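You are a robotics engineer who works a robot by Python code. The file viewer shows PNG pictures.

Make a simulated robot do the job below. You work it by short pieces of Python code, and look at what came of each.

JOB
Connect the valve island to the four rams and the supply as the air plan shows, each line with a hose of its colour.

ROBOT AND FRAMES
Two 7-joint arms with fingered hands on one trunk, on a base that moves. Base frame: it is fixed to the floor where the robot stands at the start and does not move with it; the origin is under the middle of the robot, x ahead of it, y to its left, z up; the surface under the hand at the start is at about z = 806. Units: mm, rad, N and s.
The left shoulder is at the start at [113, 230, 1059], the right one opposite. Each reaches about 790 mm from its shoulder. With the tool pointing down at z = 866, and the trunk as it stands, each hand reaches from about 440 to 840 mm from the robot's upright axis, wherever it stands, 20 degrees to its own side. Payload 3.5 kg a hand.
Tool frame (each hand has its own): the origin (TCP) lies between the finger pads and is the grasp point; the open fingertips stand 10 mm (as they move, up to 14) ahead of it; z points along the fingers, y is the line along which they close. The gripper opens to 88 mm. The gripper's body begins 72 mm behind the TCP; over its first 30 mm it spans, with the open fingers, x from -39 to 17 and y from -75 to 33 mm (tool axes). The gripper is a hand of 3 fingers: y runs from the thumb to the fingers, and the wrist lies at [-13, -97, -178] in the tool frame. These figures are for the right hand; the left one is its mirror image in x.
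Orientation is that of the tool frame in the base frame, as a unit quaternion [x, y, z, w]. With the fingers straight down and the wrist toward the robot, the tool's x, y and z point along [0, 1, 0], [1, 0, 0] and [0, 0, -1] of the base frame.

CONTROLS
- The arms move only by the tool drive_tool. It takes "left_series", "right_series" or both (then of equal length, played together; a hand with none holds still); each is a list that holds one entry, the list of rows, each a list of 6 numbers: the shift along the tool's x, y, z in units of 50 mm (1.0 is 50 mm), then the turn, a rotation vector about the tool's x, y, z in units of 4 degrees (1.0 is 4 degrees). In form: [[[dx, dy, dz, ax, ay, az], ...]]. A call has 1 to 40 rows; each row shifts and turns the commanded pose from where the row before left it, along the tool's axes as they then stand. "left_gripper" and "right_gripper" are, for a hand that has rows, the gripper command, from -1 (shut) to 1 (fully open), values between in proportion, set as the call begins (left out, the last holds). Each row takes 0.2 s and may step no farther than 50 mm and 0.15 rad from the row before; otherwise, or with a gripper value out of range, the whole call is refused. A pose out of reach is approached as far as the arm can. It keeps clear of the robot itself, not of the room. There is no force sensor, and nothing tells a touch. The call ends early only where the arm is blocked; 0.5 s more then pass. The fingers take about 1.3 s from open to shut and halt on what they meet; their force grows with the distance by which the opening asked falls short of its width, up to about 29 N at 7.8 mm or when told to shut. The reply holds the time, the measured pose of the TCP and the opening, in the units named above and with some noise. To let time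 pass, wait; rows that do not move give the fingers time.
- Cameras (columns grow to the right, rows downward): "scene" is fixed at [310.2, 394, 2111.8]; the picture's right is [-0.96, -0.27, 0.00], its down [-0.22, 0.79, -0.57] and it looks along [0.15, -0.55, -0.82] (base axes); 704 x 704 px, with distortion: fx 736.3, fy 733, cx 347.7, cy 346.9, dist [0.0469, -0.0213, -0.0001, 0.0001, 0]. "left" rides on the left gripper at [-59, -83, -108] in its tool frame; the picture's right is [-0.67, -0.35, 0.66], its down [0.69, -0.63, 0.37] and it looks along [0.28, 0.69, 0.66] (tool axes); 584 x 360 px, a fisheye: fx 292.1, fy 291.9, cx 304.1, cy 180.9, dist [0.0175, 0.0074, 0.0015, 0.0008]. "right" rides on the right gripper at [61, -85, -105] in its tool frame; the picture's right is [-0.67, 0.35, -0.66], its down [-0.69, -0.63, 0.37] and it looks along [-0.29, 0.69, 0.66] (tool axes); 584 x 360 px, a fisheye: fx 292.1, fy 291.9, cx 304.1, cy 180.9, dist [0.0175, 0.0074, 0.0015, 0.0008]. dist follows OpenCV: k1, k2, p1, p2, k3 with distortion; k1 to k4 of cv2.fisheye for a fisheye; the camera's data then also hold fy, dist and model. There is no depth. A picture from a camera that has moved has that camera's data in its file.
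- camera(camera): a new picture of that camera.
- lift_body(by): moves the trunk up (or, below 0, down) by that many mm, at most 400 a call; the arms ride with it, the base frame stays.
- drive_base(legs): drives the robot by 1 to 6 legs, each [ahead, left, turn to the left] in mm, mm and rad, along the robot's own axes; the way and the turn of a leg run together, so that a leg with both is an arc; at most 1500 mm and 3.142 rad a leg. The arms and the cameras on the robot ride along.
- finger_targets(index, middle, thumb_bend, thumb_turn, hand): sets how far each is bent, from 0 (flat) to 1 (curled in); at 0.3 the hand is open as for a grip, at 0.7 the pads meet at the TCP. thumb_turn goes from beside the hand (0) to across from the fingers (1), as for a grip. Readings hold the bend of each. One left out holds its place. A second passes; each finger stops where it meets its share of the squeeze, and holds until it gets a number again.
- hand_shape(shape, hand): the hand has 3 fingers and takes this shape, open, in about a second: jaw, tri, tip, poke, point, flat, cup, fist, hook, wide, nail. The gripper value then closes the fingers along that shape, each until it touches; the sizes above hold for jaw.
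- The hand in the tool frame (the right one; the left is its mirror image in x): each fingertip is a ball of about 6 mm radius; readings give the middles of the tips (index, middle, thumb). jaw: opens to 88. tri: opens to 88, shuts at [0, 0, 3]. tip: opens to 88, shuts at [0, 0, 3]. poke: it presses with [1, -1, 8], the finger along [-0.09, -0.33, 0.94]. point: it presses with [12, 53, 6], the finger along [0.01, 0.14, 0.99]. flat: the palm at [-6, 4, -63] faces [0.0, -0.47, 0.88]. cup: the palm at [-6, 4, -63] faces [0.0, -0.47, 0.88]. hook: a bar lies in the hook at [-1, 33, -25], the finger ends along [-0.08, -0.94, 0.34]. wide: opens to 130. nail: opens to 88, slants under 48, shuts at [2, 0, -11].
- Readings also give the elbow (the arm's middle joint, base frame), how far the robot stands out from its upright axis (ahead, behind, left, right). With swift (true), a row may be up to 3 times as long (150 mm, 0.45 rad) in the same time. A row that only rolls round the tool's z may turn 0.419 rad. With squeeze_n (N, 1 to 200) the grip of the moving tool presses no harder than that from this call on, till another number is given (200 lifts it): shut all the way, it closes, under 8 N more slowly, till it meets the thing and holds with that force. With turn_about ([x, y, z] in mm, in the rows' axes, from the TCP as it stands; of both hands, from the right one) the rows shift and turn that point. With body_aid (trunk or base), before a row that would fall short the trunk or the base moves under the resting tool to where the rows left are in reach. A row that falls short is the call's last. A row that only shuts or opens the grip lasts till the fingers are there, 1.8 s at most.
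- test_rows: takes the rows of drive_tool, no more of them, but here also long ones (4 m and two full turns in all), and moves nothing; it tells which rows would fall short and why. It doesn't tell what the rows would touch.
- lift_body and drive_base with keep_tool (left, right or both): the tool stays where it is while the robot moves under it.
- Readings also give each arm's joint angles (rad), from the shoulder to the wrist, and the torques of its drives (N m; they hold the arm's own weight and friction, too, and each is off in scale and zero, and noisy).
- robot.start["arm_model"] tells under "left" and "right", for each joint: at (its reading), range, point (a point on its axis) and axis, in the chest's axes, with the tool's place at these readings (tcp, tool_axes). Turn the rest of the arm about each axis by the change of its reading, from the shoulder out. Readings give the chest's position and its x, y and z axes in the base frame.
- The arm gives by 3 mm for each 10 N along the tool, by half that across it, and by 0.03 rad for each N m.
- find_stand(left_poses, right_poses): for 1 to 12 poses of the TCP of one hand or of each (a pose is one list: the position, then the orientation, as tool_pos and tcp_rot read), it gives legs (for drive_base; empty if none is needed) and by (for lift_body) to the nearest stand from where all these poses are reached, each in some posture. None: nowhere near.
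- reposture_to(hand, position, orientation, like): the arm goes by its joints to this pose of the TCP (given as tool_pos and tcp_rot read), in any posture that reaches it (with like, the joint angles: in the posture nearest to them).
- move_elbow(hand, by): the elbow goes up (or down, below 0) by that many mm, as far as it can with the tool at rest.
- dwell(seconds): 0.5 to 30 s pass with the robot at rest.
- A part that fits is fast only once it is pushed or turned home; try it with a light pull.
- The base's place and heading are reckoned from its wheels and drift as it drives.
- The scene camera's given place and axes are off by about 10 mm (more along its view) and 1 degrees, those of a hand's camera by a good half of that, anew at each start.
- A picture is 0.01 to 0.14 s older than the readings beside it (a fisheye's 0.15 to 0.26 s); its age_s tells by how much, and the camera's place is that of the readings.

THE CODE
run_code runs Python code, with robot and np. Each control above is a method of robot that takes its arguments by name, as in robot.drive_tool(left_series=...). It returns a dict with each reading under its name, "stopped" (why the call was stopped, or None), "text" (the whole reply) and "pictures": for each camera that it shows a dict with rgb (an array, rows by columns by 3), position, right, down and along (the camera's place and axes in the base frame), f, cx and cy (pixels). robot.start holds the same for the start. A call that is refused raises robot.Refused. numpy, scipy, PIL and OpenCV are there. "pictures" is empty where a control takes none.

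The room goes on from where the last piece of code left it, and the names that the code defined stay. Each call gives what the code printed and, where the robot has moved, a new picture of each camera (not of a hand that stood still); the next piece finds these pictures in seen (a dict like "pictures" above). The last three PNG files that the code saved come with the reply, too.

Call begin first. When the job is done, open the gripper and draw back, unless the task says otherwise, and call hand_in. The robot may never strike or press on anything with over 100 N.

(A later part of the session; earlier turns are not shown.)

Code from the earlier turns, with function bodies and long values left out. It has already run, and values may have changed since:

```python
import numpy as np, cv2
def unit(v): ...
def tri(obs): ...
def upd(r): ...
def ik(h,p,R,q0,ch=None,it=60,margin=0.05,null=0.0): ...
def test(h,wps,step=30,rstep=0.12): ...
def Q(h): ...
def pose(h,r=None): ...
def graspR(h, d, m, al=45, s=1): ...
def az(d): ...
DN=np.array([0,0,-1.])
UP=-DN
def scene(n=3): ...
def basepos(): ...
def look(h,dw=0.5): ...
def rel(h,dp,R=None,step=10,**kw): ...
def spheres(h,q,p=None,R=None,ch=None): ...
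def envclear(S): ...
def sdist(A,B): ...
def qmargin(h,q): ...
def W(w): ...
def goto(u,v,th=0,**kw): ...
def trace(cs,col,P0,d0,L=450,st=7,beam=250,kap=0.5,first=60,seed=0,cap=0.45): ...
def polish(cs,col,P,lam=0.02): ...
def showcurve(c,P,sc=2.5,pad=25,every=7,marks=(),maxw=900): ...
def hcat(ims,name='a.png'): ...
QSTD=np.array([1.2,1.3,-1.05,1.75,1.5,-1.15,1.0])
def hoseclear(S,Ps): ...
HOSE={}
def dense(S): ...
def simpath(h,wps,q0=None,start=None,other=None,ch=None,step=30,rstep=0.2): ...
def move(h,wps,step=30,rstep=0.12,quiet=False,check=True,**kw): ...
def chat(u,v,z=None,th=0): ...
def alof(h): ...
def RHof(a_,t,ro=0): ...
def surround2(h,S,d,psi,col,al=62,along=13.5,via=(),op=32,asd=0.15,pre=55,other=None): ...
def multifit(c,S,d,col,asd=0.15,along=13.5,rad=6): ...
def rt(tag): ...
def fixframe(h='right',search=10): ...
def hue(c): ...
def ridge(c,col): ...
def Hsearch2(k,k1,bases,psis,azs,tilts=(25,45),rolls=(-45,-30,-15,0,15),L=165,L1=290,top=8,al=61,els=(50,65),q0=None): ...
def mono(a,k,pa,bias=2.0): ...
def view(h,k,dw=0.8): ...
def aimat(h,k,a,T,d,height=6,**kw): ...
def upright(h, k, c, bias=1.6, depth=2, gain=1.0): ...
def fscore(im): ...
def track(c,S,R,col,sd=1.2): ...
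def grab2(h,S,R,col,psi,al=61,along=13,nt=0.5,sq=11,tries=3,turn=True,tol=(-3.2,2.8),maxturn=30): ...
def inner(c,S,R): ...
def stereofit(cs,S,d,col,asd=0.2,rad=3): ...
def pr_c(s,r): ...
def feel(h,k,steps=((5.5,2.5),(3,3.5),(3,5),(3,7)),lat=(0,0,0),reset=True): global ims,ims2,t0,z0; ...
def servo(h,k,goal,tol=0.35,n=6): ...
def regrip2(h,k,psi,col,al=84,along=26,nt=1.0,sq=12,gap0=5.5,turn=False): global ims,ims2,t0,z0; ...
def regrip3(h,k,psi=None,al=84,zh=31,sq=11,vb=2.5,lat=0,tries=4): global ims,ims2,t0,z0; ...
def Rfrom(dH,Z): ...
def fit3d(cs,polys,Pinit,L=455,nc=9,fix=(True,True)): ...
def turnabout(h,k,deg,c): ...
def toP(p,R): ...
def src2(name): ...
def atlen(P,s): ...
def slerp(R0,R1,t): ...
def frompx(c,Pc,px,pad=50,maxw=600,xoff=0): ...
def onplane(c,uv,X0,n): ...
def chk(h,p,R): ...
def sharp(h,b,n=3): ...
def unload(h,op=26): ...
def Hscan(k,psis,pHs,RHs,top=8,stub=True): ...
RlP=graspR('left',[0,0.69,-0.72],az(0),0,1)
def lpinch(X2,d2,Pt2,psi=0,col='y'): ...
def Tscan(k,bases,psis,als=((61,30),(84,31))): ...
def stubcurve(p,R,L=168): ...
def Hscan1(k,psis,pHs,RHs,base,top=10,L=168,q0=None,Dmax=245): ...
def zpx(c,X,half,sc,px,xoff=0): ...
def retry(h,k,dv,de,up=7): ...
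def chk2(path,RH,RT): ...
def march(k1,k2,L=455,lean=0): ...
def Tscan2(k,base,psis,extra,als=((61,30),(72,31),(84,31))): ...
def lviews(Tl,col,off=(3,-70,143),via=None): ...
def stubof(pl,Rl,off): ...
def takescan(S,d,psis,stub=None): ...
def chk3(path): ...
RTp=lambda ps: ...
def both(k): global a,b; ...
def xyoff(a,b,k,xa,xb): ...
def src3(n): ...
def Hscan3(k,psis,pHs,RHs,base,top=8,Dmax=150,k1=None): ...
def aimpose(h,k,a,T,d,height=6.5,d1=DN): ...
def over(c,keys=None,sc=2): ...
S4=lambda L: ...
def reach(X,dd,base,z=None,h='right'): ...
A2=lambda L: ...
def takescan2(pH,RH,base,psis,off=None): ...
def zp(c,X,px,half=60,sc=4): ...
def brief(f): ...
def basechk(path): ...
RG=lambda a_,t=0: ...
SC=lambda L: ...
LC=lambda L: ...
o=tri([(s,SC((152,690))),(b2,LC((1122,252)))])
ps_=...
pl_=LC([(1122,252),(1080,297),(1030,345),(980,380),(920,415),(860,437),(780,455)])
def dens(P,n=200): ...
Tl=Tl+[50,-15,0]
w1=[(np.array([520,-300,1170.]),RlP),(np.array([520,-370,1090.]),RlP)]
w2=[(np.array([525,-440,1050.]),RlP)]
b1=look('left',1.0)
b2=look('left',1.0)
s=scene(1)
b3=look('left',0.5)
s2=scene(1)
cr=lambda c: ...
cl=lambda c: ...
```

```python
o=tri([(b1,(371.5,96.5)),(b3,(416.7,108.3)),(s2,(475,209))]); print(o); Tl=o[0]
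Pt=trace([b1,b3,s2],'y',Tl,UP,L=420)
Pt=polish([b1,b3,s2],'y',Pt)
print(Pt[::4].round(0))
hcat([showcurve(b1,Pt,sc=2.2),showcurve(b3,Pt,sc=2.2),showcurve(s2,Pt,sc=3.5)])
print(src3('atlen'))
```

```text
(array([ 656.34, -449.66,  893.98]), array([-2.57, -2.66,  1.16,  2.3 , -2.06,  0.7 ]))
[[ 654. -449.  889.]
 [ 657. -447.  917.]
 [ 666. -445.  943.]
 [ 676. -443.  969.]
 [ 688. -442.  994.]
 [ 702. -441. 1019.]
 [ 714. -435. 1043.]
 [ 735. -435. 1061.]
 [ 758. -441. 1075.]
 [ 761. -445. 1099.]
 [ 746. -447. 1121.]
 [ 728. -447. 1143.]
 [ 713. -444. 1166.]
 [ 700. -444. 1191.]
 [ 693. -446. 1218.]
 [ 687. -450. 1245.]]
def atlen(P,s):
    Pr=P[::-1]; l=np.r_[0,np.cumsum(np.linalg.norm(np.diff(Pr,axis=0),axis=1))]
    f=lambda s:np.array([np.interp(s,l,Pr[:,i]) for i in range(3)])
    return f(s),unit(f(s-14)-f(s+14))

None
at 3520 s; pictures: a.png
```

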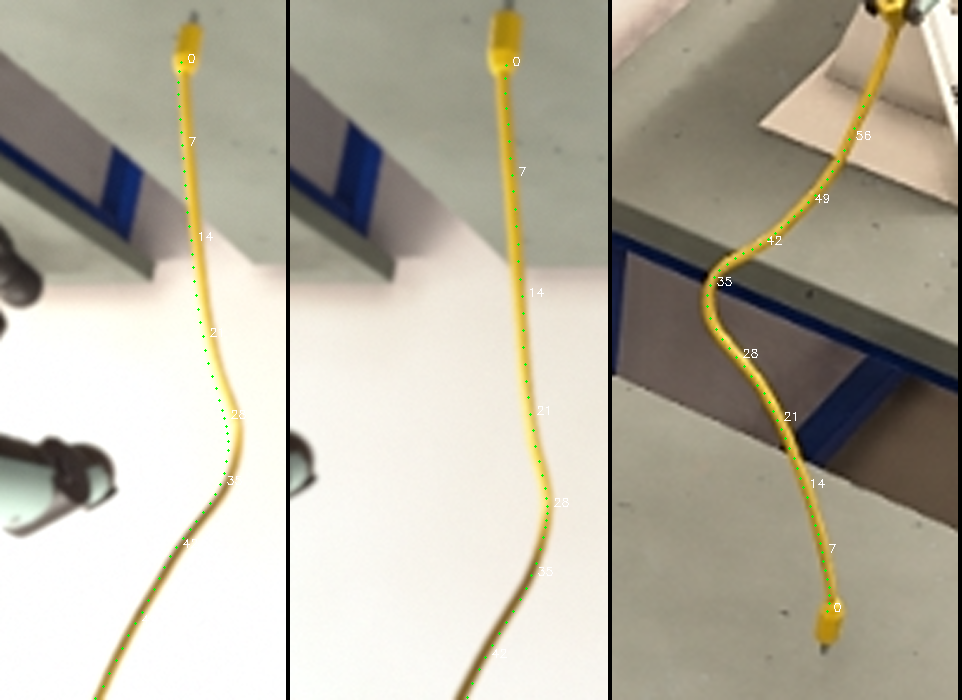

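```python
pT=pose('right')[0]
for tilt in (48,70,90):
  for sgn in (1,-1):
    q=Q('right'); s_=''
    for a_ in range(95,95+sgn*190,sgn*15):
        R_=RG(a_,tilt); q,e,er=ik('right',pT,R_,q,it=60,null=0.2); s_+=' %d:%s%.2f'%(a_,'X' if e>2 or er>0.02 else '',qmargin('right',q))
    print(tilt,s_)
X2,d2=atlen(Pt[::-1],168); print(X2,d2)
```

```text
48  95:0.63 110:X0.05 125:X0.05 140:X0.05 155:X0.05 170:X0.05 185:X0.05 200:X0.05 215:X0.05 230:X0.05 245:X0.05 260:X0.05 275:X0.05
48  95:0.63 80:0.91 65:0.92 50:0.65 35:0.49 20:0.30 5:X0.05 -10:X0.05 -25:X0.05 -40:X0.05 -55:X0.05 -70:X0.05 -85:X0.05
70  95:0.87 110:X0.19 125:X0.45 140:X0.45 155:X0.38 170:X0.23 185:X0.17 200:X0.15 215:X0.12 230:X0.06 245:X0.05 260:X0.05 275:X0.05
70  95:0.87 80:0.94 65:0.83 50:0.53 35:0.32 20:0.20 5:0.10 -10:X0.05 -25:X0.05 -40:X0.05 -55:X0.05 -70:X0.05 -85:X0.05
90  95:0.81 110:0.46 125:X0.46 140:X0.46 155:X0.37 170:X0.22 185:X0.17 200:X0.14 215:X0.11 230:X0.08 245:X0.05 260:X0.05 275:X0.05
90  95:0.81 80:0.85 65:0.60 50:0.40 35:0.28 20:0.19 5:0.10 -10:X0.05 -25:X0.05 -40:X0.05 -55:X0.05 -70:X0.05 -85:X0.05
[ 714.37 -435.45 1043.25] [-0.58 -0.17 -0.79]
at 3520 s; pictures: none, as the robot has not moved
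```

```python
wr=[(pT+[-5,0,0],RG(65,52)),(pT+[-10,0,0],RG(35,52))]
print(simpath('right',wr))
move('right',wr,step=6,rstep=0.06)
L=[];L2=[]
for i in range(3):
    upd(robot.dwell(seconds=2)); L.append(cr(scene(1))); b3=look('left',0.5); L2.append(b3['rgb'][:,280:520])
hcat(L+L2); print(look('right',0.5)['tips'].ravel())
```

```text
{'err': 0.0, 'margin': 0.19, 'env': 290.44, 'other': 198.72, 'hose': 362.49, 'q': array([ 1.93,  0.48, -0.9 ,  1.16,  1.3 , -1.95,  2.81])}
right at [ 686.13 -447.3  1299.5 ] err [-0.97  0.84  1.3 ] rot 0.7 w 10.2 margin 0.17
[  7.4   8.5   4.   -7.4   8.5   3.2   0.6 -13.4   2. ]
at 3533 s; pictures: scene, right, a.png
```

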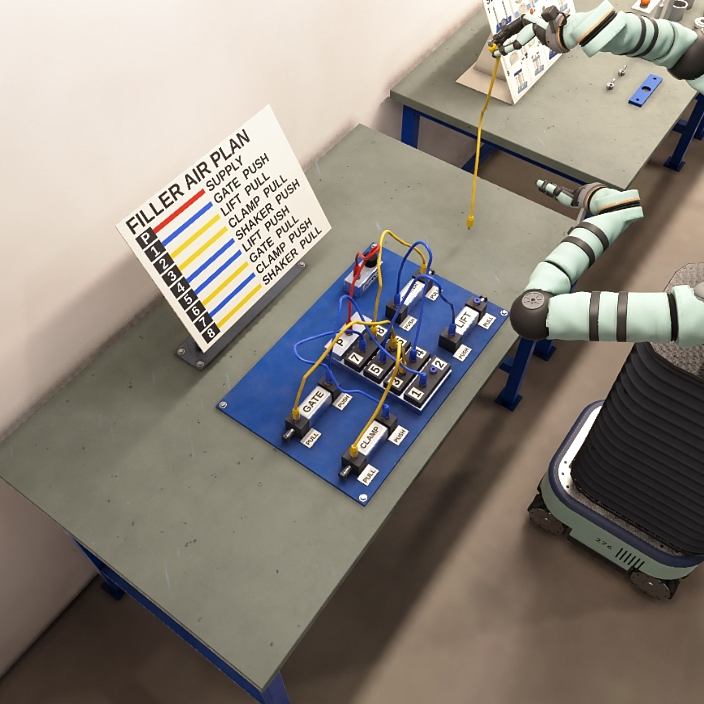

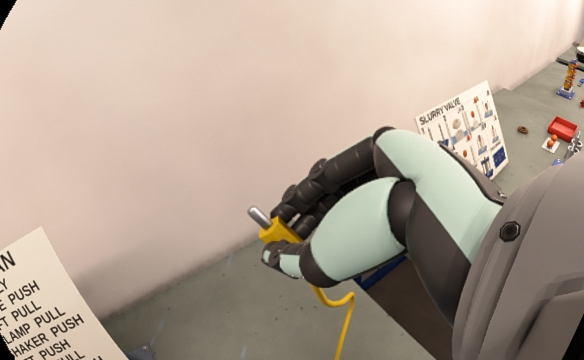

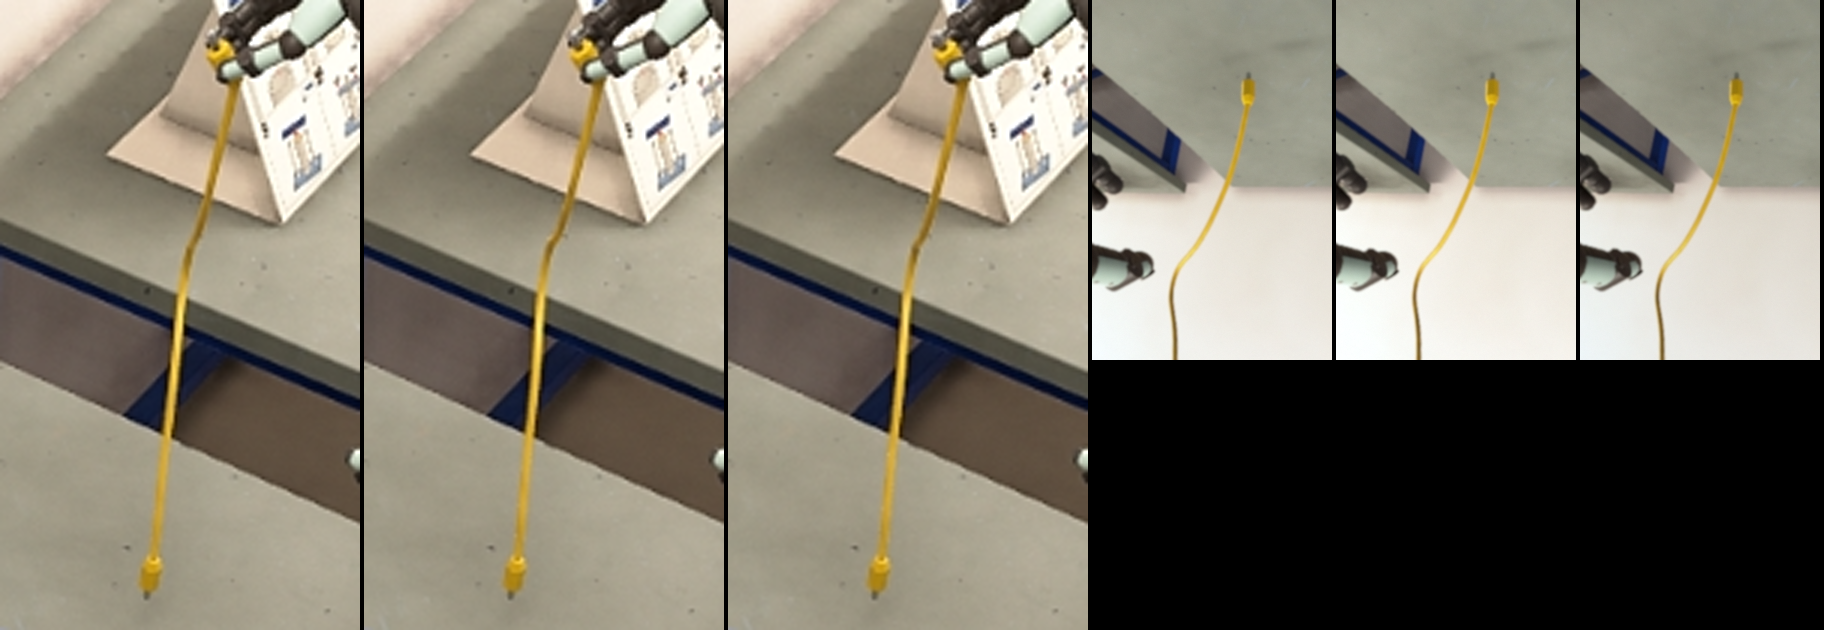

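```python
for a_ in (95,80,65,50):
    q=Q('right'); s_=''
    for t in (60,75,90,105,120,135):
        R_=RG(a_,t); q,e,er=ik('right',np.array([680,-450,1305.]),R_,q,it=80,null=0.2); s_+=' %d:%s%.2f'%(t,'X' if e>2 or er>0.02 else '',qmargin('right',q))
    print(a_,s_,q.round(2))
wr=[(np.array([682,-448,1302.]),RG(60,60)),(np.array([680,-450,1305.]),RG(75,90)),(np.array([680,-450,1305.]),RG(75,125))]
print(simpath('right',wr),test('right',wr)[:80])
```

```text
95  60:0.92 75:0.86 90:0.77 105:0.67 120:0.59 135:0.44 [ 1.17  0.04  0.09  1.23  1.88 -0.53  0.94]
80  60:1.07 75:1.04 90:0.89 105:0.70 120:0.58 135:0.49 [ 1.12  0.09 -0.1   1.37  0.99 -0.13  1.57]
65  60:0.80 75:0.78 90:0.55 105:0.46 120:0.35 135:0.19 [ 1.1  -0.21  0.14  1.43  0.22 -0.18  1.86]
50  60:0.56 75:0.46 90:0.39 105:0.32 120:0.19 135:0.05 [ 1.12 -0.35  0.2   1.41 -1.17 -0.21  2.95]
{'err': 0.0, 'margin': 0.32, 'env': 168.04, 'other': 91.79, 'hose': 364.16, 'q': array([ 1.12,  0.13, -0.1 ,  1.46,  0.56, -0.35,  2.01])} every row is in reach
right fingertips at the last pose, as now bent (base frame
at 3533 s; pictures: scene
```

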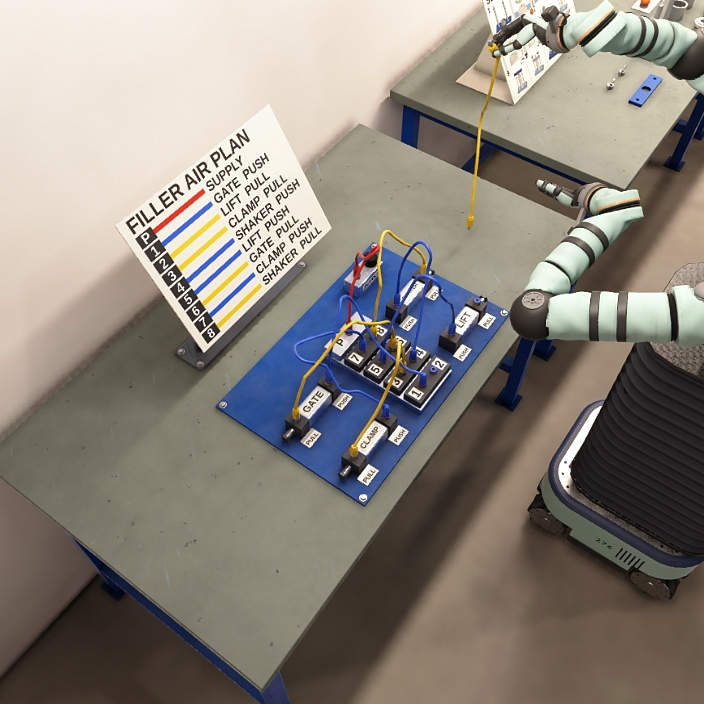

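```python
wr=[(np.array([682,-448,1302.]),RG(70,58)),(np.array([682,-450,1305.]),RG(88,85)),(np.array([682,-455,1305.]),RG(88,122))]
print(simpath('right',wr))
move('right',wr,step=6,rstep=0.06)
L=[];L2=[]
for i in range(3):
    upd(robot.dwell(seconds=2.5)); s2=scene(1); L.append(cr(s2)); b3=look('left',0.5); L2.append(b3['rgb'][:,280:520])
hcat(L+L2); print(look('right',0.5)['tips'].ravel())
```

```text
{'err': 0.0, 'margin': 0.34, 'env': 205.47, 'other': 144.26, 'hose': 364.11, 'q': array([ 1.19,  0.34, -0.24,  1.34,  1.53, -0.33,  1.36])}
right at [ 681.48 -455.2  1305.6 ] err [-0.52 -0.2   0.6 ] rot 0.2 w 10.9 margin 0.80
[  7.2   8.4   3.3  -8.    8.8   3.3   0.5 -12.6   2.2]
at 3551 s; pictures: scene, right, a.png
```

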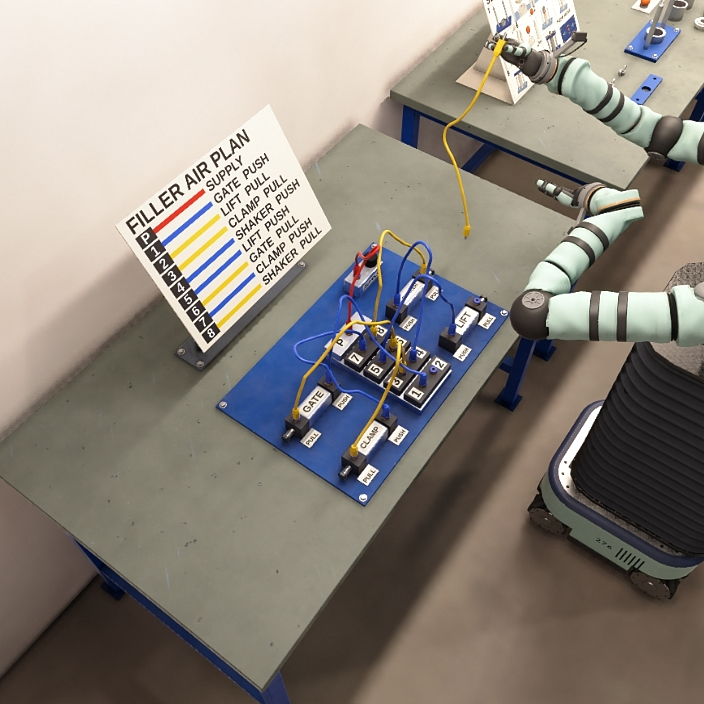

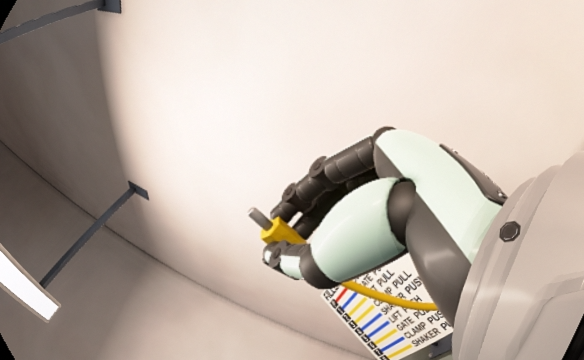

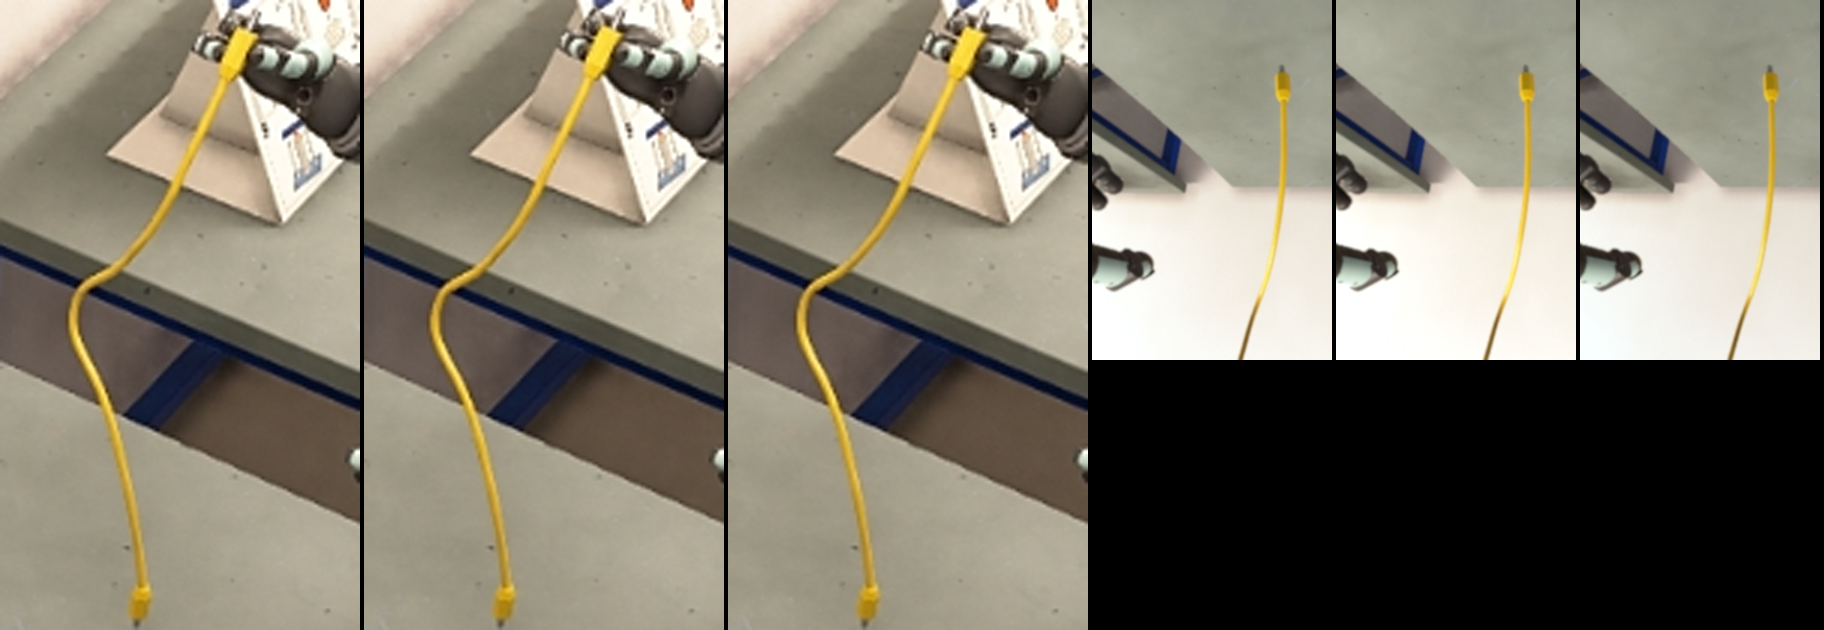

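```python
import time
cr=lambda c:cv2.resize(c['rgb'][30:260,420:540],None,fx=3,fy=3,interpolation=cv2.INTER_CUBIC)
L=[cr(s2)]; t_=time.time()
for i in range(2):
    upd(robot.dwell(seconds=30)); s2=scene(1); L.append(cr(s2))
print(time.time()-t_)
hcat(L); print(look('right',0.5)['tips'].ravel())
```

```text
60.972755908966064
[  8.5   9.4   2.3  -8.    8.8   3.3  -0.1 -11.6   2.1]
at 3611 s; pictures: scene, a.png
```

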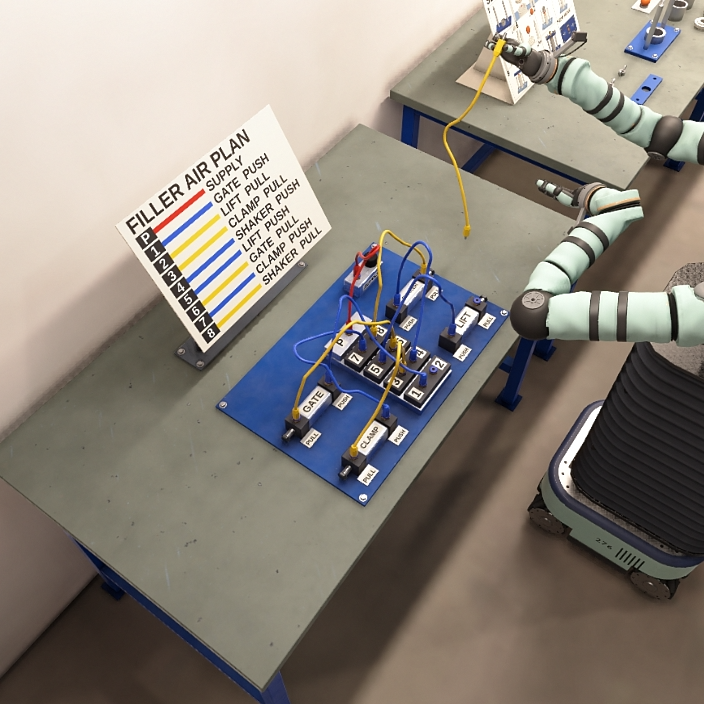

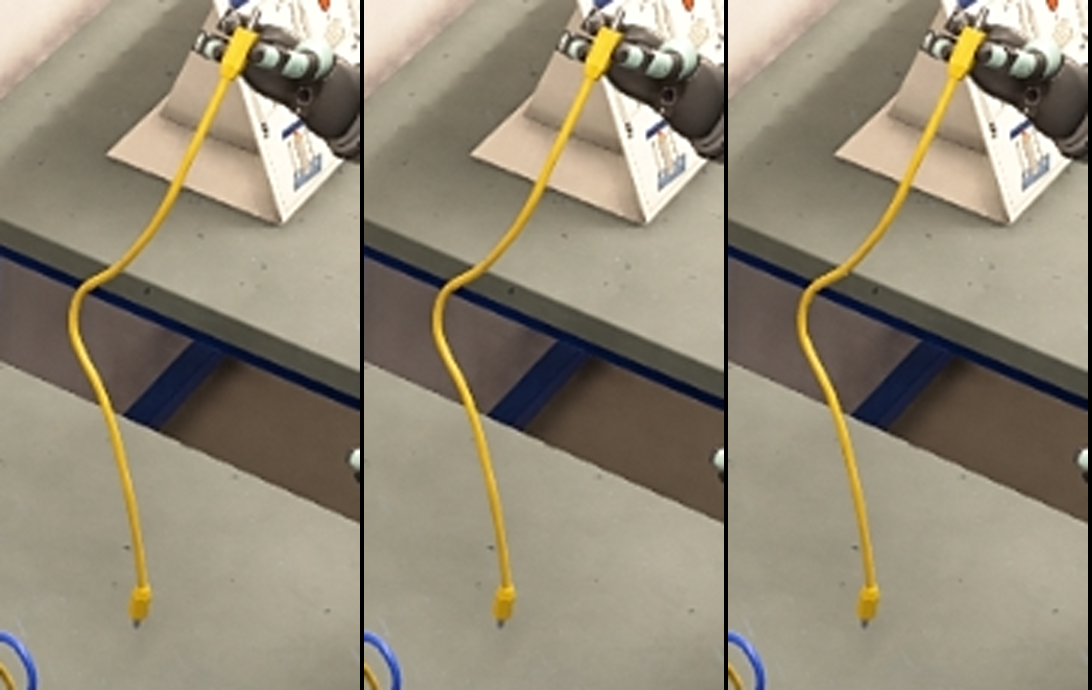

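```python
bp=basepos()[0]
for rel_ in [(560,-60),(560,40),(500,0),(620,-60)]:
  for tilt in (-20,10,40,70):
    p_=np.r_[bp+rel_,1300]; q=QSTD.copy() if hasattr(QSTD,'copy') else np.array(QSTD); s_=''
    q=np.array([1.76,0.59,-0.58,1.1,1.79,-1.49,1.49])
    for a_ in range(95,250,20):
        R_=RG(a_,tilt); q,e,er=ik('right',p_,R_,q,it=60,null=0.2); s_+=' %d:%s%.2f'%(a_,'X' if e>2 or er>0.02 else '',qmargin('right',q))
    print(rel_,tilt,s_)
for rel_ in [(540,0),(600,0),(540,100)]:
  for tl in (0,-25):
    p_=np.r_[bp+rel_,1045]; q=Q('left'); s_=''
    for ps in range(0,-130,-15):
        z_=az(ps)*np.cos(np.radians(tl))-UP*np.sin(np.radians(tl)); d_=DN*np.cos(np.radians(tl))-az(ps)*np.sin(np.radians(tl))
        R_=graspR('left',d_,z_,0,1); q,e,er=ik('left',p_,R_,q,it=60,null=0.2); s_+=' %d:%s%.2f'%(ps,'X' if e>2 or er>0.02 else '',qmargin('left',q))
    print('L',rel_,tl,s_)
```

```text
(560, -60) -20  95:0.69 115:0.79 135:0.82 155:0.74 175:0.59 195:0.39 215:0.18 235:X0.05
(560, -60) 10  95:0.77 115:0.70 135:0.60 155:0.49 175:X0.10 195:X0.05 215:X0.05 235:X0.05
(560, -60) 40  95:0.87 115:0.67 135:0.50 155:X0.05 175:X0.05 195:X0.05 215:X0.05 235:X0.05
(560, -60) 70  95:0.90 115:0.69 135:0.47 155:X0.05 175:X0.05 195:X0.05 215:X0.05 235:X0.05
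(560, 40) -20  95:0.59 115:0.75 135:0.85 155:0.88 175:0.81 195:0.60 215:X0.05 235:X0.05
(560, 40) 10  95:0.85 115:0.87 135:0.73 155:X0.16 175:X0.05 195:X0.05 215:X0.05 235:X0.05
(560, 40) 40  95:1.02 115:0.85 135:0.55 155:X0.23 175:X0.15 195:X0.10 215:X0.05 235:X0.05
(560, 40) 70  95:0.94 115:0.85 135:0.61 155:X0.06 175:X0.05 195:X0.05 215:X0.05 235:X0.05
(500, 0) -20  95:0.55 115:0.67 135:0.76 155:0.72 175:0.59 195:0.41 215:0.14 235:X0.05
(500, 0) 10  95:0.68 115:0.66 135:0.57 155:0.42 175:0.20 195:X0.05 215:X0.05 235:X0.05
(500, 0) 40  95:0.85 115:0.69 135:0.48 155:0.22 175:X0.05 195:X0.05 215:X0.05 235:X0.05
(500, 0) 70  95:0.65 115:0.77 135:0.48 155:0.14 175:X0.05 195:X0.05 215:X0.05 235:X0.05
(620, -60) -20  95:0.60 115:0.83 135:0.88 155:0.81 175:0.55 195:X0.05 215:X0.05 235:X0.05
(620, -60) 10  95:0.83 115:0.67 135:X0.16 155:X0.05 175:X0.05 195:X0.05 215:X0.05 235:X0.05
(620, -60) 40  95:0.97 115:0.64 135:X0.05 155:X0.05 175:X0.05 195:X0.05 215:X0.05 235:X0.05
(620, -60) 70  95:1.03 115:0.77 135:X0.05 155:X0.05 175:X0.05 195:X0.05 215:X0.05 235:X0.05
L (540, 0) 0  0:0.42 -15:0.48 -30:0.61 -45:0.81 -60:1.07 -75:1.07 -90:0.53 -105:X0.05 -120:X0.05
L (540, 0) -25  0:0.60 -15:0.66 -30:0.78 -45:0.83 -60:0.87 -75:0.85 -90:X0.05 -105:X0.05 -120:X0.05
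L (600, 0) 0  0:0.65 -15:0.72 -30:0.88 -45:1.12 -60:1.01 -75:0.30 -90:X0.45 -105:X0.39 -120:X0.05
L (600, 0) -25  0:0.69 -15:0.69 -30:0.75 -45:0.81 -60:0.75 -75:X0.05 -90:X0.09 -105:X0.05 -120:X0.05
L (540, 100) 0  0:0.32 -15:0.42 -30:0.59 -45:0.82 -60:1.09 -75:1.05 -90:0.28 -105:X0.05 -120:X0.05
L (540, 100) -25  0:0.50 -15:0.61 -30:0.78 -45:1.00 -60:1.06 -75:0.75 -90:X0.05 -105:X0.05 -120:X0.05
at 3611 s; pictures: none, as the robot has not moved
```

```python
RL=lambda ps,tl=0: graspR('left',DN*np.cos(np.radians(tl))-az(ps)*np.sin(np.radians(tl)),az(ps)*np.cos(np.radians(tl))-UP*np.sin(np.radians(tl)),0,1)
wl=[(np.array([520,-370,1075.]),slerp(RlP,RL(-50),0.5)),(np.array([535,-340,1075.]),RL(-50))]
print(simpath('left',wl),test('left',wl)[:60])
wr=[(np.array([675,-460,1305.]),RG(95,70)),(np.array([650,-475,1300.]),RG(115,25)),(np.array([610,-490,1295.]),RG(150,-12)),(np.array([585,-500,1290.]),RG(188,-20))]
print(simpath('right',wr),test('right',wr)[:60])
```

```text
{'err': 0.0, 'margin': 0.2, 'env': 125.0, 'other': 162.86, 'hose': 22.05, 'q': array([ 1.67,  1.29, -1.85,  1.78,  0.33,  1.04, -0.96])} every row is in reach
left fingertips at the last pose, as n
{'err': 0.01, 'margin': 0.48, 'env': 247.39, 'other': 184.25, 'hose': 385.62, 'q': array([ 1.84,  0.57, -0.43,  1.  ,  2.32, -2.18, -0.14])} every row is in reach
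right fingertips at the last pose, as
at 3611 s; pictures: scene
```

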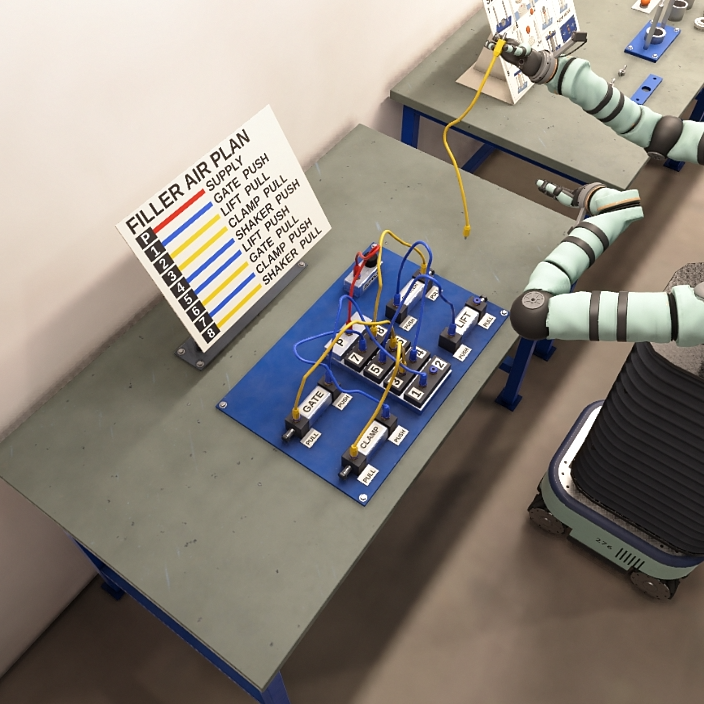

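```python
goto(24,-520)
dv=np.array([0,-70,0.])
wl=[(p+dv,R) for p,R in wl]; wr=[(p+dv,R) for p,R in wr]
print(simpath('left',wl))
move('left',wl,step=15)
print(simpath('right',wr))
move('right',wr,step=6,rstep=0.06)
upd(robot.dwell(seconds=4)); s2=scene(1); b1=look('left',0.5); a1=look('right',0.5); print(a1['tips'].ravel())
```

```text
base (array([  27.39, -519.68]), np.float64(0.03040619281940416)) None
{'err': 0.0, 'margin': 0.21, 'env': 125.0, 'other': 161.0, 'hose': 76.62, 'q': array([ 1.67,  1.29, -1.85,  1.78,  0.33,  1.05, -0.96])}
left at [ 534.88 -408.28 1075.2 ] err [-0.12  1.72  0.2 ] rot 0.4 w 38.9 margin 0.55
{'err': 0.0, 'margin': 0.52, 'env': 280.27, 'other': 236.5, 'hose': 442.67, 'q': array([ 1.83,  0.58, -0.44,  1.01,  2.33, -2.18, -0.13])}
right at [ 585.88 -571.41 1288.9 ] err [ 0.88 -1.41 -1.1 ] rot 0.3 w 11.2 margin 0.53
[  7.    9.6   3.2  -8.1   9.    2.   -0.1 -11.6   2.1]
at 3635 s; pictures: scene, right, left
```

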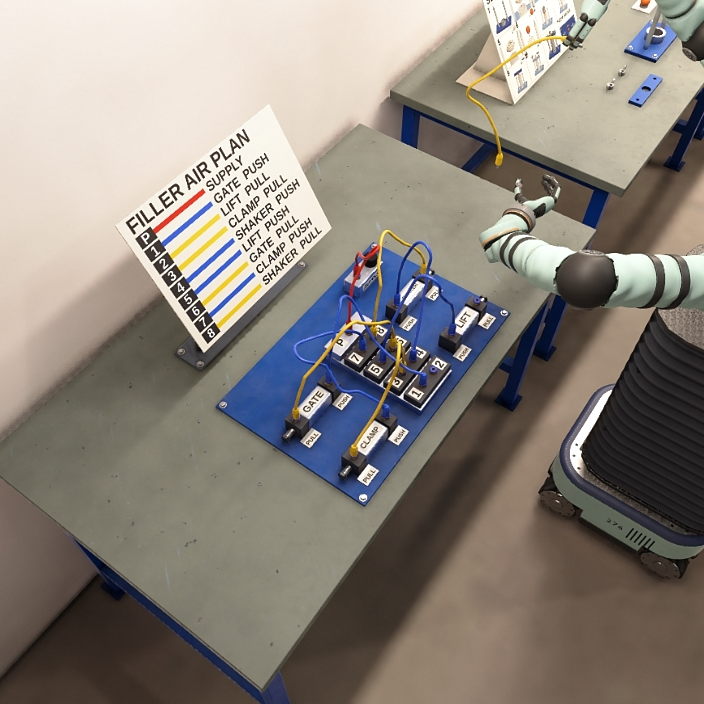

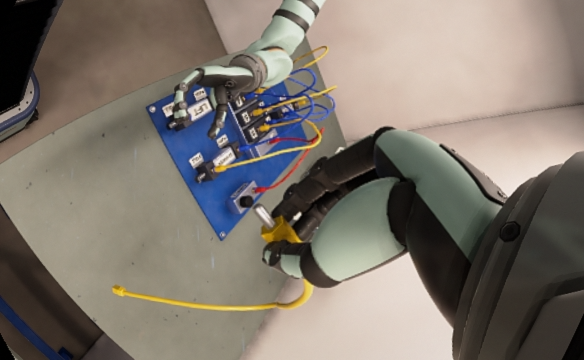

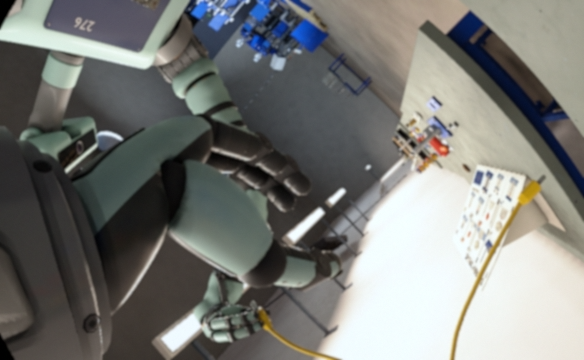

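```python
o=tri([(s2,(499,154.5)),(a1,(124,293)),(b1,(522,203))]); print(o); Tl=o[0]
Pt=trace([b1,a1,s2],'y',Tl,UP,L=440)
Pt=polish([b1,a1,s2],'y',Pt)
print(Pt[::4].round(0))
hcat([showcurve(b1,Pt,sc=1.6),showcurve(a1,Pt,sc=2),showcurve(s2,Pt,sc=3.5)])
```

```text
(array([ 690.  , -591.9 ,  947.58]), array([-5.61, -1.01, -1.04, -0.72, -1.74, -1.06]))
[[ 689. -590.  945.]
 [ 694. -586.  972.]
 [ 700. -578.  999.]
 [ 707. -570. 1025.]
 [ 716. -561. 1050.]
 [ 726. -551. 1074.]
 [ 738. -538. 1095.]
 [ 752. -523. 1114.]
 [ 752. -516. 1139.]
 [ 739. -521. 1160.]
 [ 721. -532. 1178.]
 [ 703. -542. 1197.]
 [ 687. -551. 1217.]
 [ 670. -562. 1237.]
 [ 652. -573. 1255.]
 [ 631. -587. 1267.]]
at 3635 s; pictures: a.png
```

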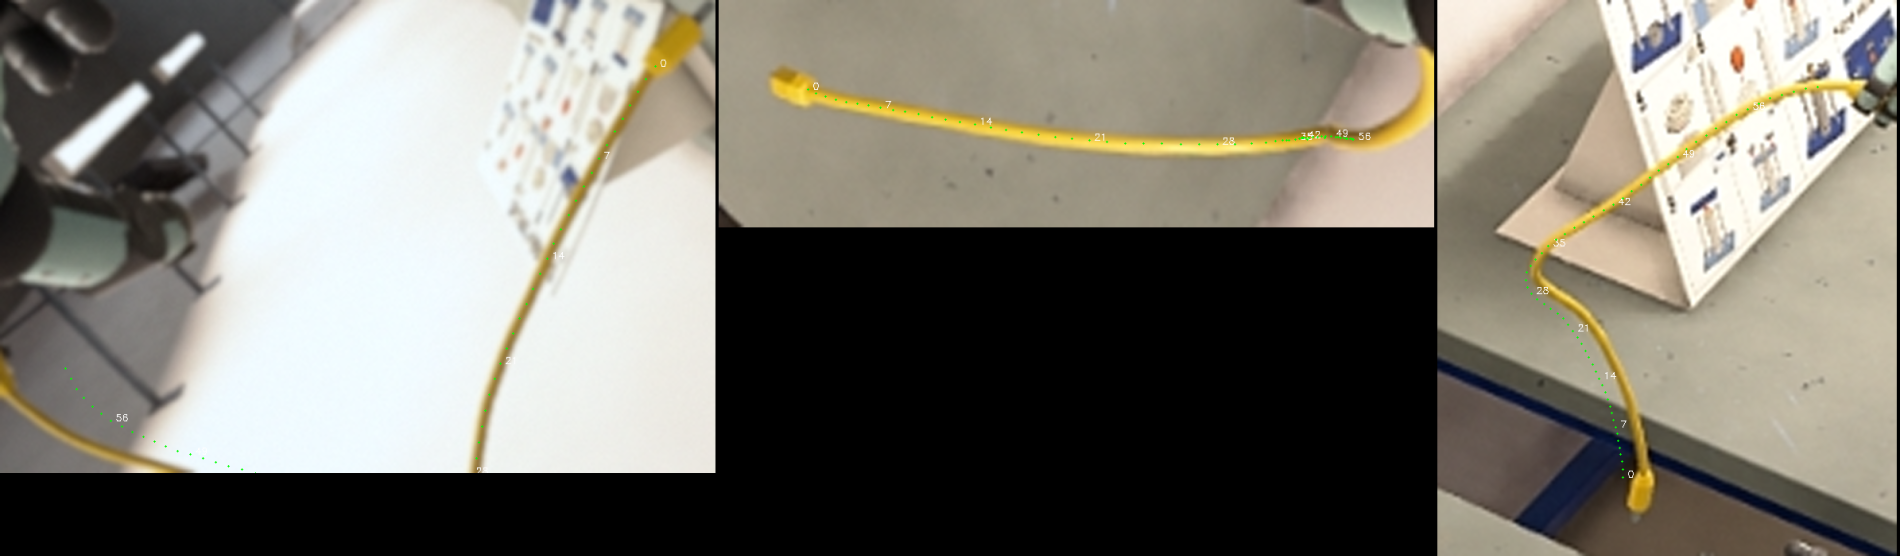

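```python
X2,d2=atlen(Pt[::-1],168); print(X2,d2)
pT,RT_=pose('right')
for base,sh in [((110,-520),(-30,0)),((110,-560),(-30,-30)),((110,-600),(-30,-30)),((110,-540),(-60,-30))]:
    ch=chat(*base); X=X2+np.r_[sh,0]; pT2=pT+np.r_[sh,0]
    qr,e,er=ik('right',pT2,RT_,Q('right'),ch,it=60,null=0.2); SR=spheres('right',qr,pT2,RT_,ch); s_='T e%.0f m%.2f'%(e,qmargin('right',qr))
    for ps in (-50,-60,-70,-80):
        Rl=graspR('left',d2,az(ps),0,1); q,e,er=ik('left',X,Rl,Q('left'),ch,it=60,null=0.2); S_=spheres('left',q,X,Rl,ch)
        s_+=' | %d e%.0f m%.2f h%.0f env%.0f o%.0f'%(ps,e,qmargin('left',q),hoseclear(dense(S_),list(HOSE.values())),envclear(S_).min(),sdist(S_,SR))
    print(base,sh,s_)
```

```text
[ 737.86 -537.89 1095.41] [-0.48 -0.53 -0.7 ]
(110, -520) (-30, 0) T e0 m0.36 | -50 e0 m1.08 h65 env122 o178 | -60 e0 m1.08 h72 env109 o185 | -70 e0 m0.96 h78 env98 o188 | -80 e0 m0.65 h78 env93 o191
(110, -560) (-30, -30) T e0 m0.38 | -50 e0 m1.08 h94 env136 o178 | -60 e0 m1.10 h100 env124 o185 | -70 e0 m0.97 h101 env115 o188 | -80 e0 m0.67 h103 env111 o191
(110, -600) (-30, -30) T e0 m0.45 | -50 e0 m1.08 h106 env136 o178 | -60 e0 m1.10 h112 env124 o185 | -70 e0 m1.01 h106 env115 o188 | -80 e0 m0.72 h107 env111 o191
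(110, -540) (-60, -30) T e0 m0.32 | -50 e0 m1.00 h85 env139 o178 | -60 e0 m1.09 h88 env124 o185 | -70 e0 m1.05 h98 env115 o188 | -80 e0 m0.93 h98 env110 o191
at 3635 s; pictures: none, as the robot has not moved
```

```python
basechk([(110,-530)])
goto(110,-530,keep_tool='right')
p,R=pose('right'); move('right',[(pT+[-35,0,0],RT_)],step=5)
Pt=Pt+[-35,0,0]; X2,d2=atlen(Pt[::-1],168); psiL=-78; Rl=graspR('left',d2,az(psiL),0,1)
HOSE['tmp']=Pt
wl=[(X2-Rl[:,2]*95+[-15,0,-10],slerp(pose('left')[1],Rl,0.8)),(X2-Rl[:,2]*70-Rl[:,0]*30,Rl)]
print(simpath('left',wl),test('left',wl)[:60])
del HOSE['tmp']
```

```text
(110, -530) [((42, '4'), 129), ((464, '4'), 394)]
base (array([ 104.53, -532.18]), np.float64(0.03040619281940416)) None
right at [ 552.55 -570.96 1287.3 ] err [ 1.7   0.36 -1.3 ] rot 0.2 w 9.5 margin 0.39
{'err': 0.0, 'margin': 0.68, 'env': 33.17, 'other': 215.49, 'hose': 4.84, 'q': array([ 1.25,  0.69, -1.48,  1.11,  0.21,  1.78, -0.84])} every row is in reach
left fingertips at the last pose, as n
at 3640 s; pictures: scene, right, left
```

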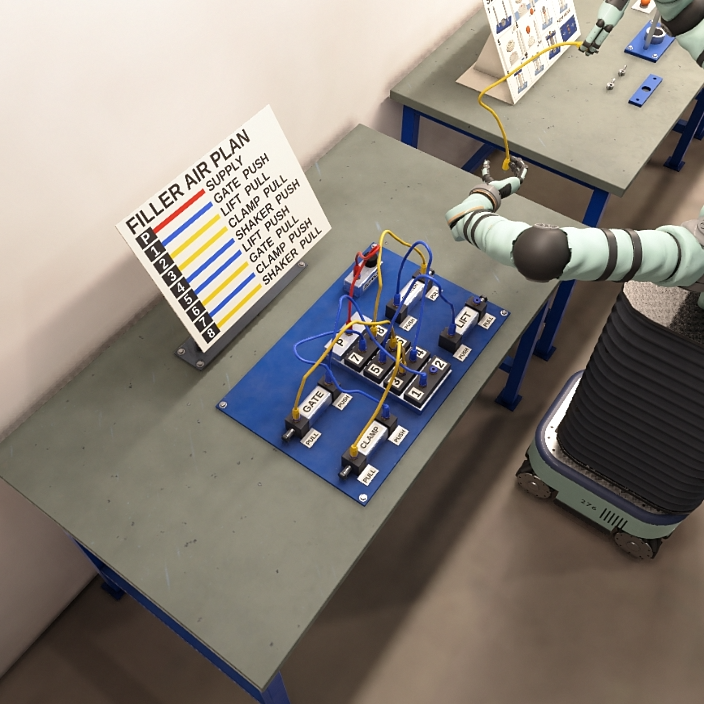

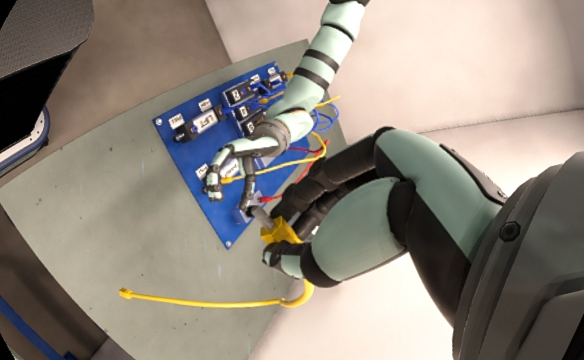

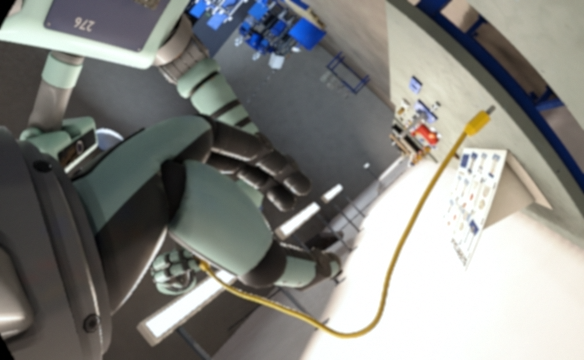

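```python
pT0=pose('right')[0]
goto(105,-568)
Pt=Pt+(pose('right')[0]-pT0); X2,d2=atlen(Pt[::-1],168)
b1=look('left',2.0); a1=look('right',0.5)
wl=[(X2-Rl[:,2]*62+[-18,0,0],slerp(pose('left')[1],Rl,0.6))]
wl2=[(X2-Rl[:,2]*50-Rl[:,0]*25,Rl)]
print(simpath('left',wl),simpath('left',wl+wl2))
print(hoseclear(dense(spheres('left',Q('left'),*wl[0])[-12:]),[Pt]))
```

```text
base (array([ 107.24, -560.82]), np.float64(0.20229353135865127)) None
{'err': 0.0, 'margin': 0.69, 'env': 104.62, 'other': 196.26, 'hose': 68.39, 'q': array([ 1.47,  0.88, -1.67,  1.33,  0.34,  1.49, -0.9 ])} {'err': 0.0, 'margin': 0.69, 'env': 73.07, 'other': 196.26, 'hose': 68.39, 'q': array([ 1.31,  0.63, -1.52,  1.03,  0.25,  1.78, -0.82])}
178.81114907716156
at 3645 s; pictures: scene, right, left
```

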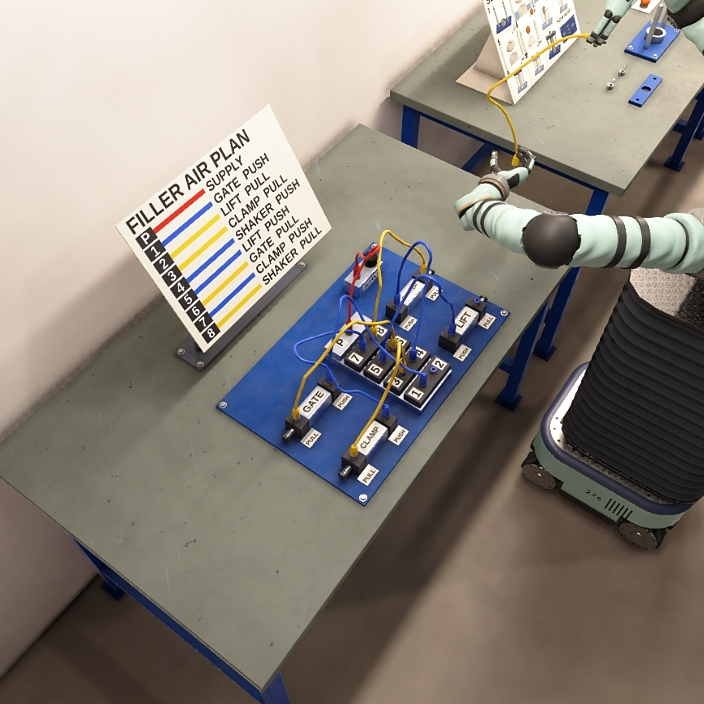

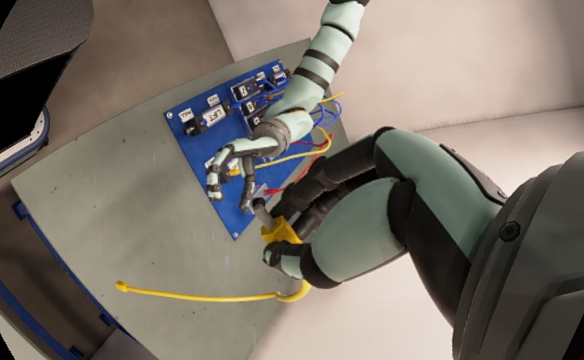

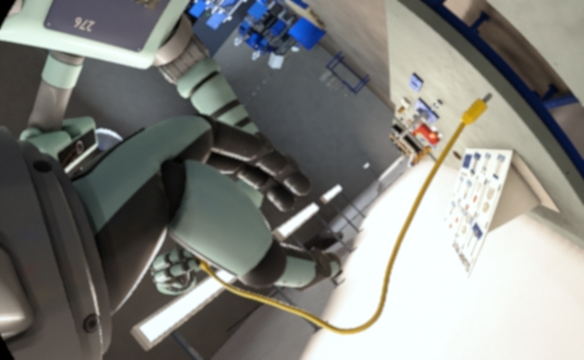

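```python
upd(robot.dwell(seconds=3)); b1=look('left',0.5)
move('left',wl,step=12); b2=look('left',1.0)
move('left',wl2,step=10); b3=look('left',1.0); a1=look('right',0.5)
Pt2=polish([b1,b2,b3,a1],'y',Pt[:50])
hcat([showcurve(b1,Pt2,sc=1.6),showcurve(b2,Pt2,sc=1.6),showcurve(b3,Pt2,sc=1.6),showcurve(a1,Pt2,sc=1.6)])
print(atlen(Pt2[::-1],168),X2,d2)
```

```text
left at [ 658.88 -525.2  1076.7 ] err [-0.11 -0.85 -0.44] rot 0.3 w 38.9 margin 0.71
left at [ 669.57 -548.33 1063.  ] err [-0.79 -0.79 -0.45] rot 0.3 w 38.9 margin 0.82
(array([ 704.9 , -571.83, 1096.06]), array([-0.41, -0.66, -0.63])) [ 704.75 -576.11 1097.01] [-0.48 -0.53 -0.7 ]
at 3655 s; pictures: scene, left, a.png
```

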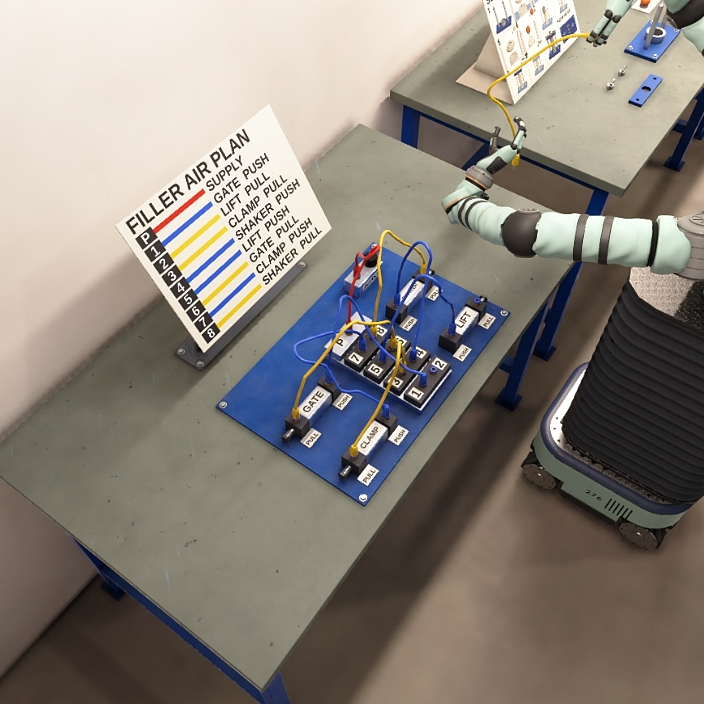

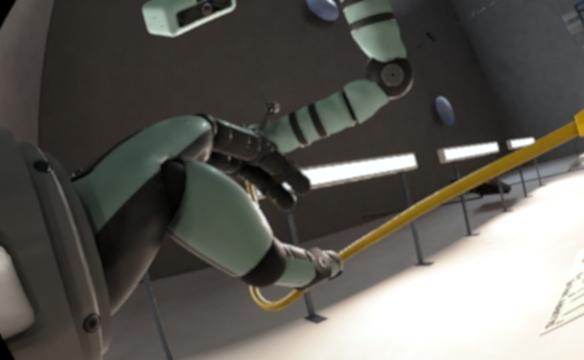

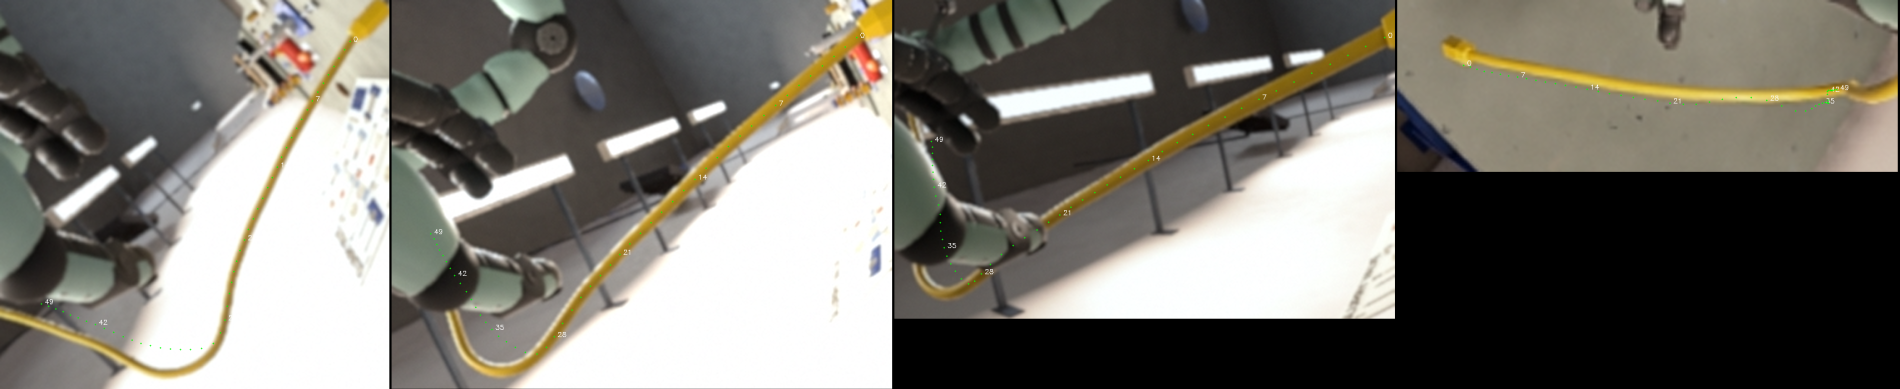

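```python
Pt3=trace([b1,b2,b3,a1],'y',Pt2[0],unit(Pt2[3]-Pt2[0]),L=330,first=25)
Pt3=polish([b1,b2,b3],'y',Pt3)
hcat([showcurve(b1,Pt3,sc=1.6),showcurve(b2,Pt3,sc=1.6),showcurve(b3,Pt3,sc=1.6),showcurve(a1,Pt3,sc=1.6)])
print(atlen(Pt3[::-1],168),Pt3[::4].round(0))
```

```text
(array([ 704.47, -570.03, 1095.18]), array([-0.45, -0.56, -0.7 ])) [[ 659. -627.  947.]
 [ 663. -614.  970.]
 [ 668. -608.  996.]
 [ 675. -601. 1023.]
 [ 684. -593. 1048.]
 [ 693. -584. 1073.]
 [ 704. -570. 1095.]
 [ 719. -555. 1114.]
 [ 726. -539. 1135.]
 [ 716. -539. 1160.]
 [ 699. -552. 1178.]
 [ 683. -566. 1196.]]
at 3655 s; pictures: a.png
```

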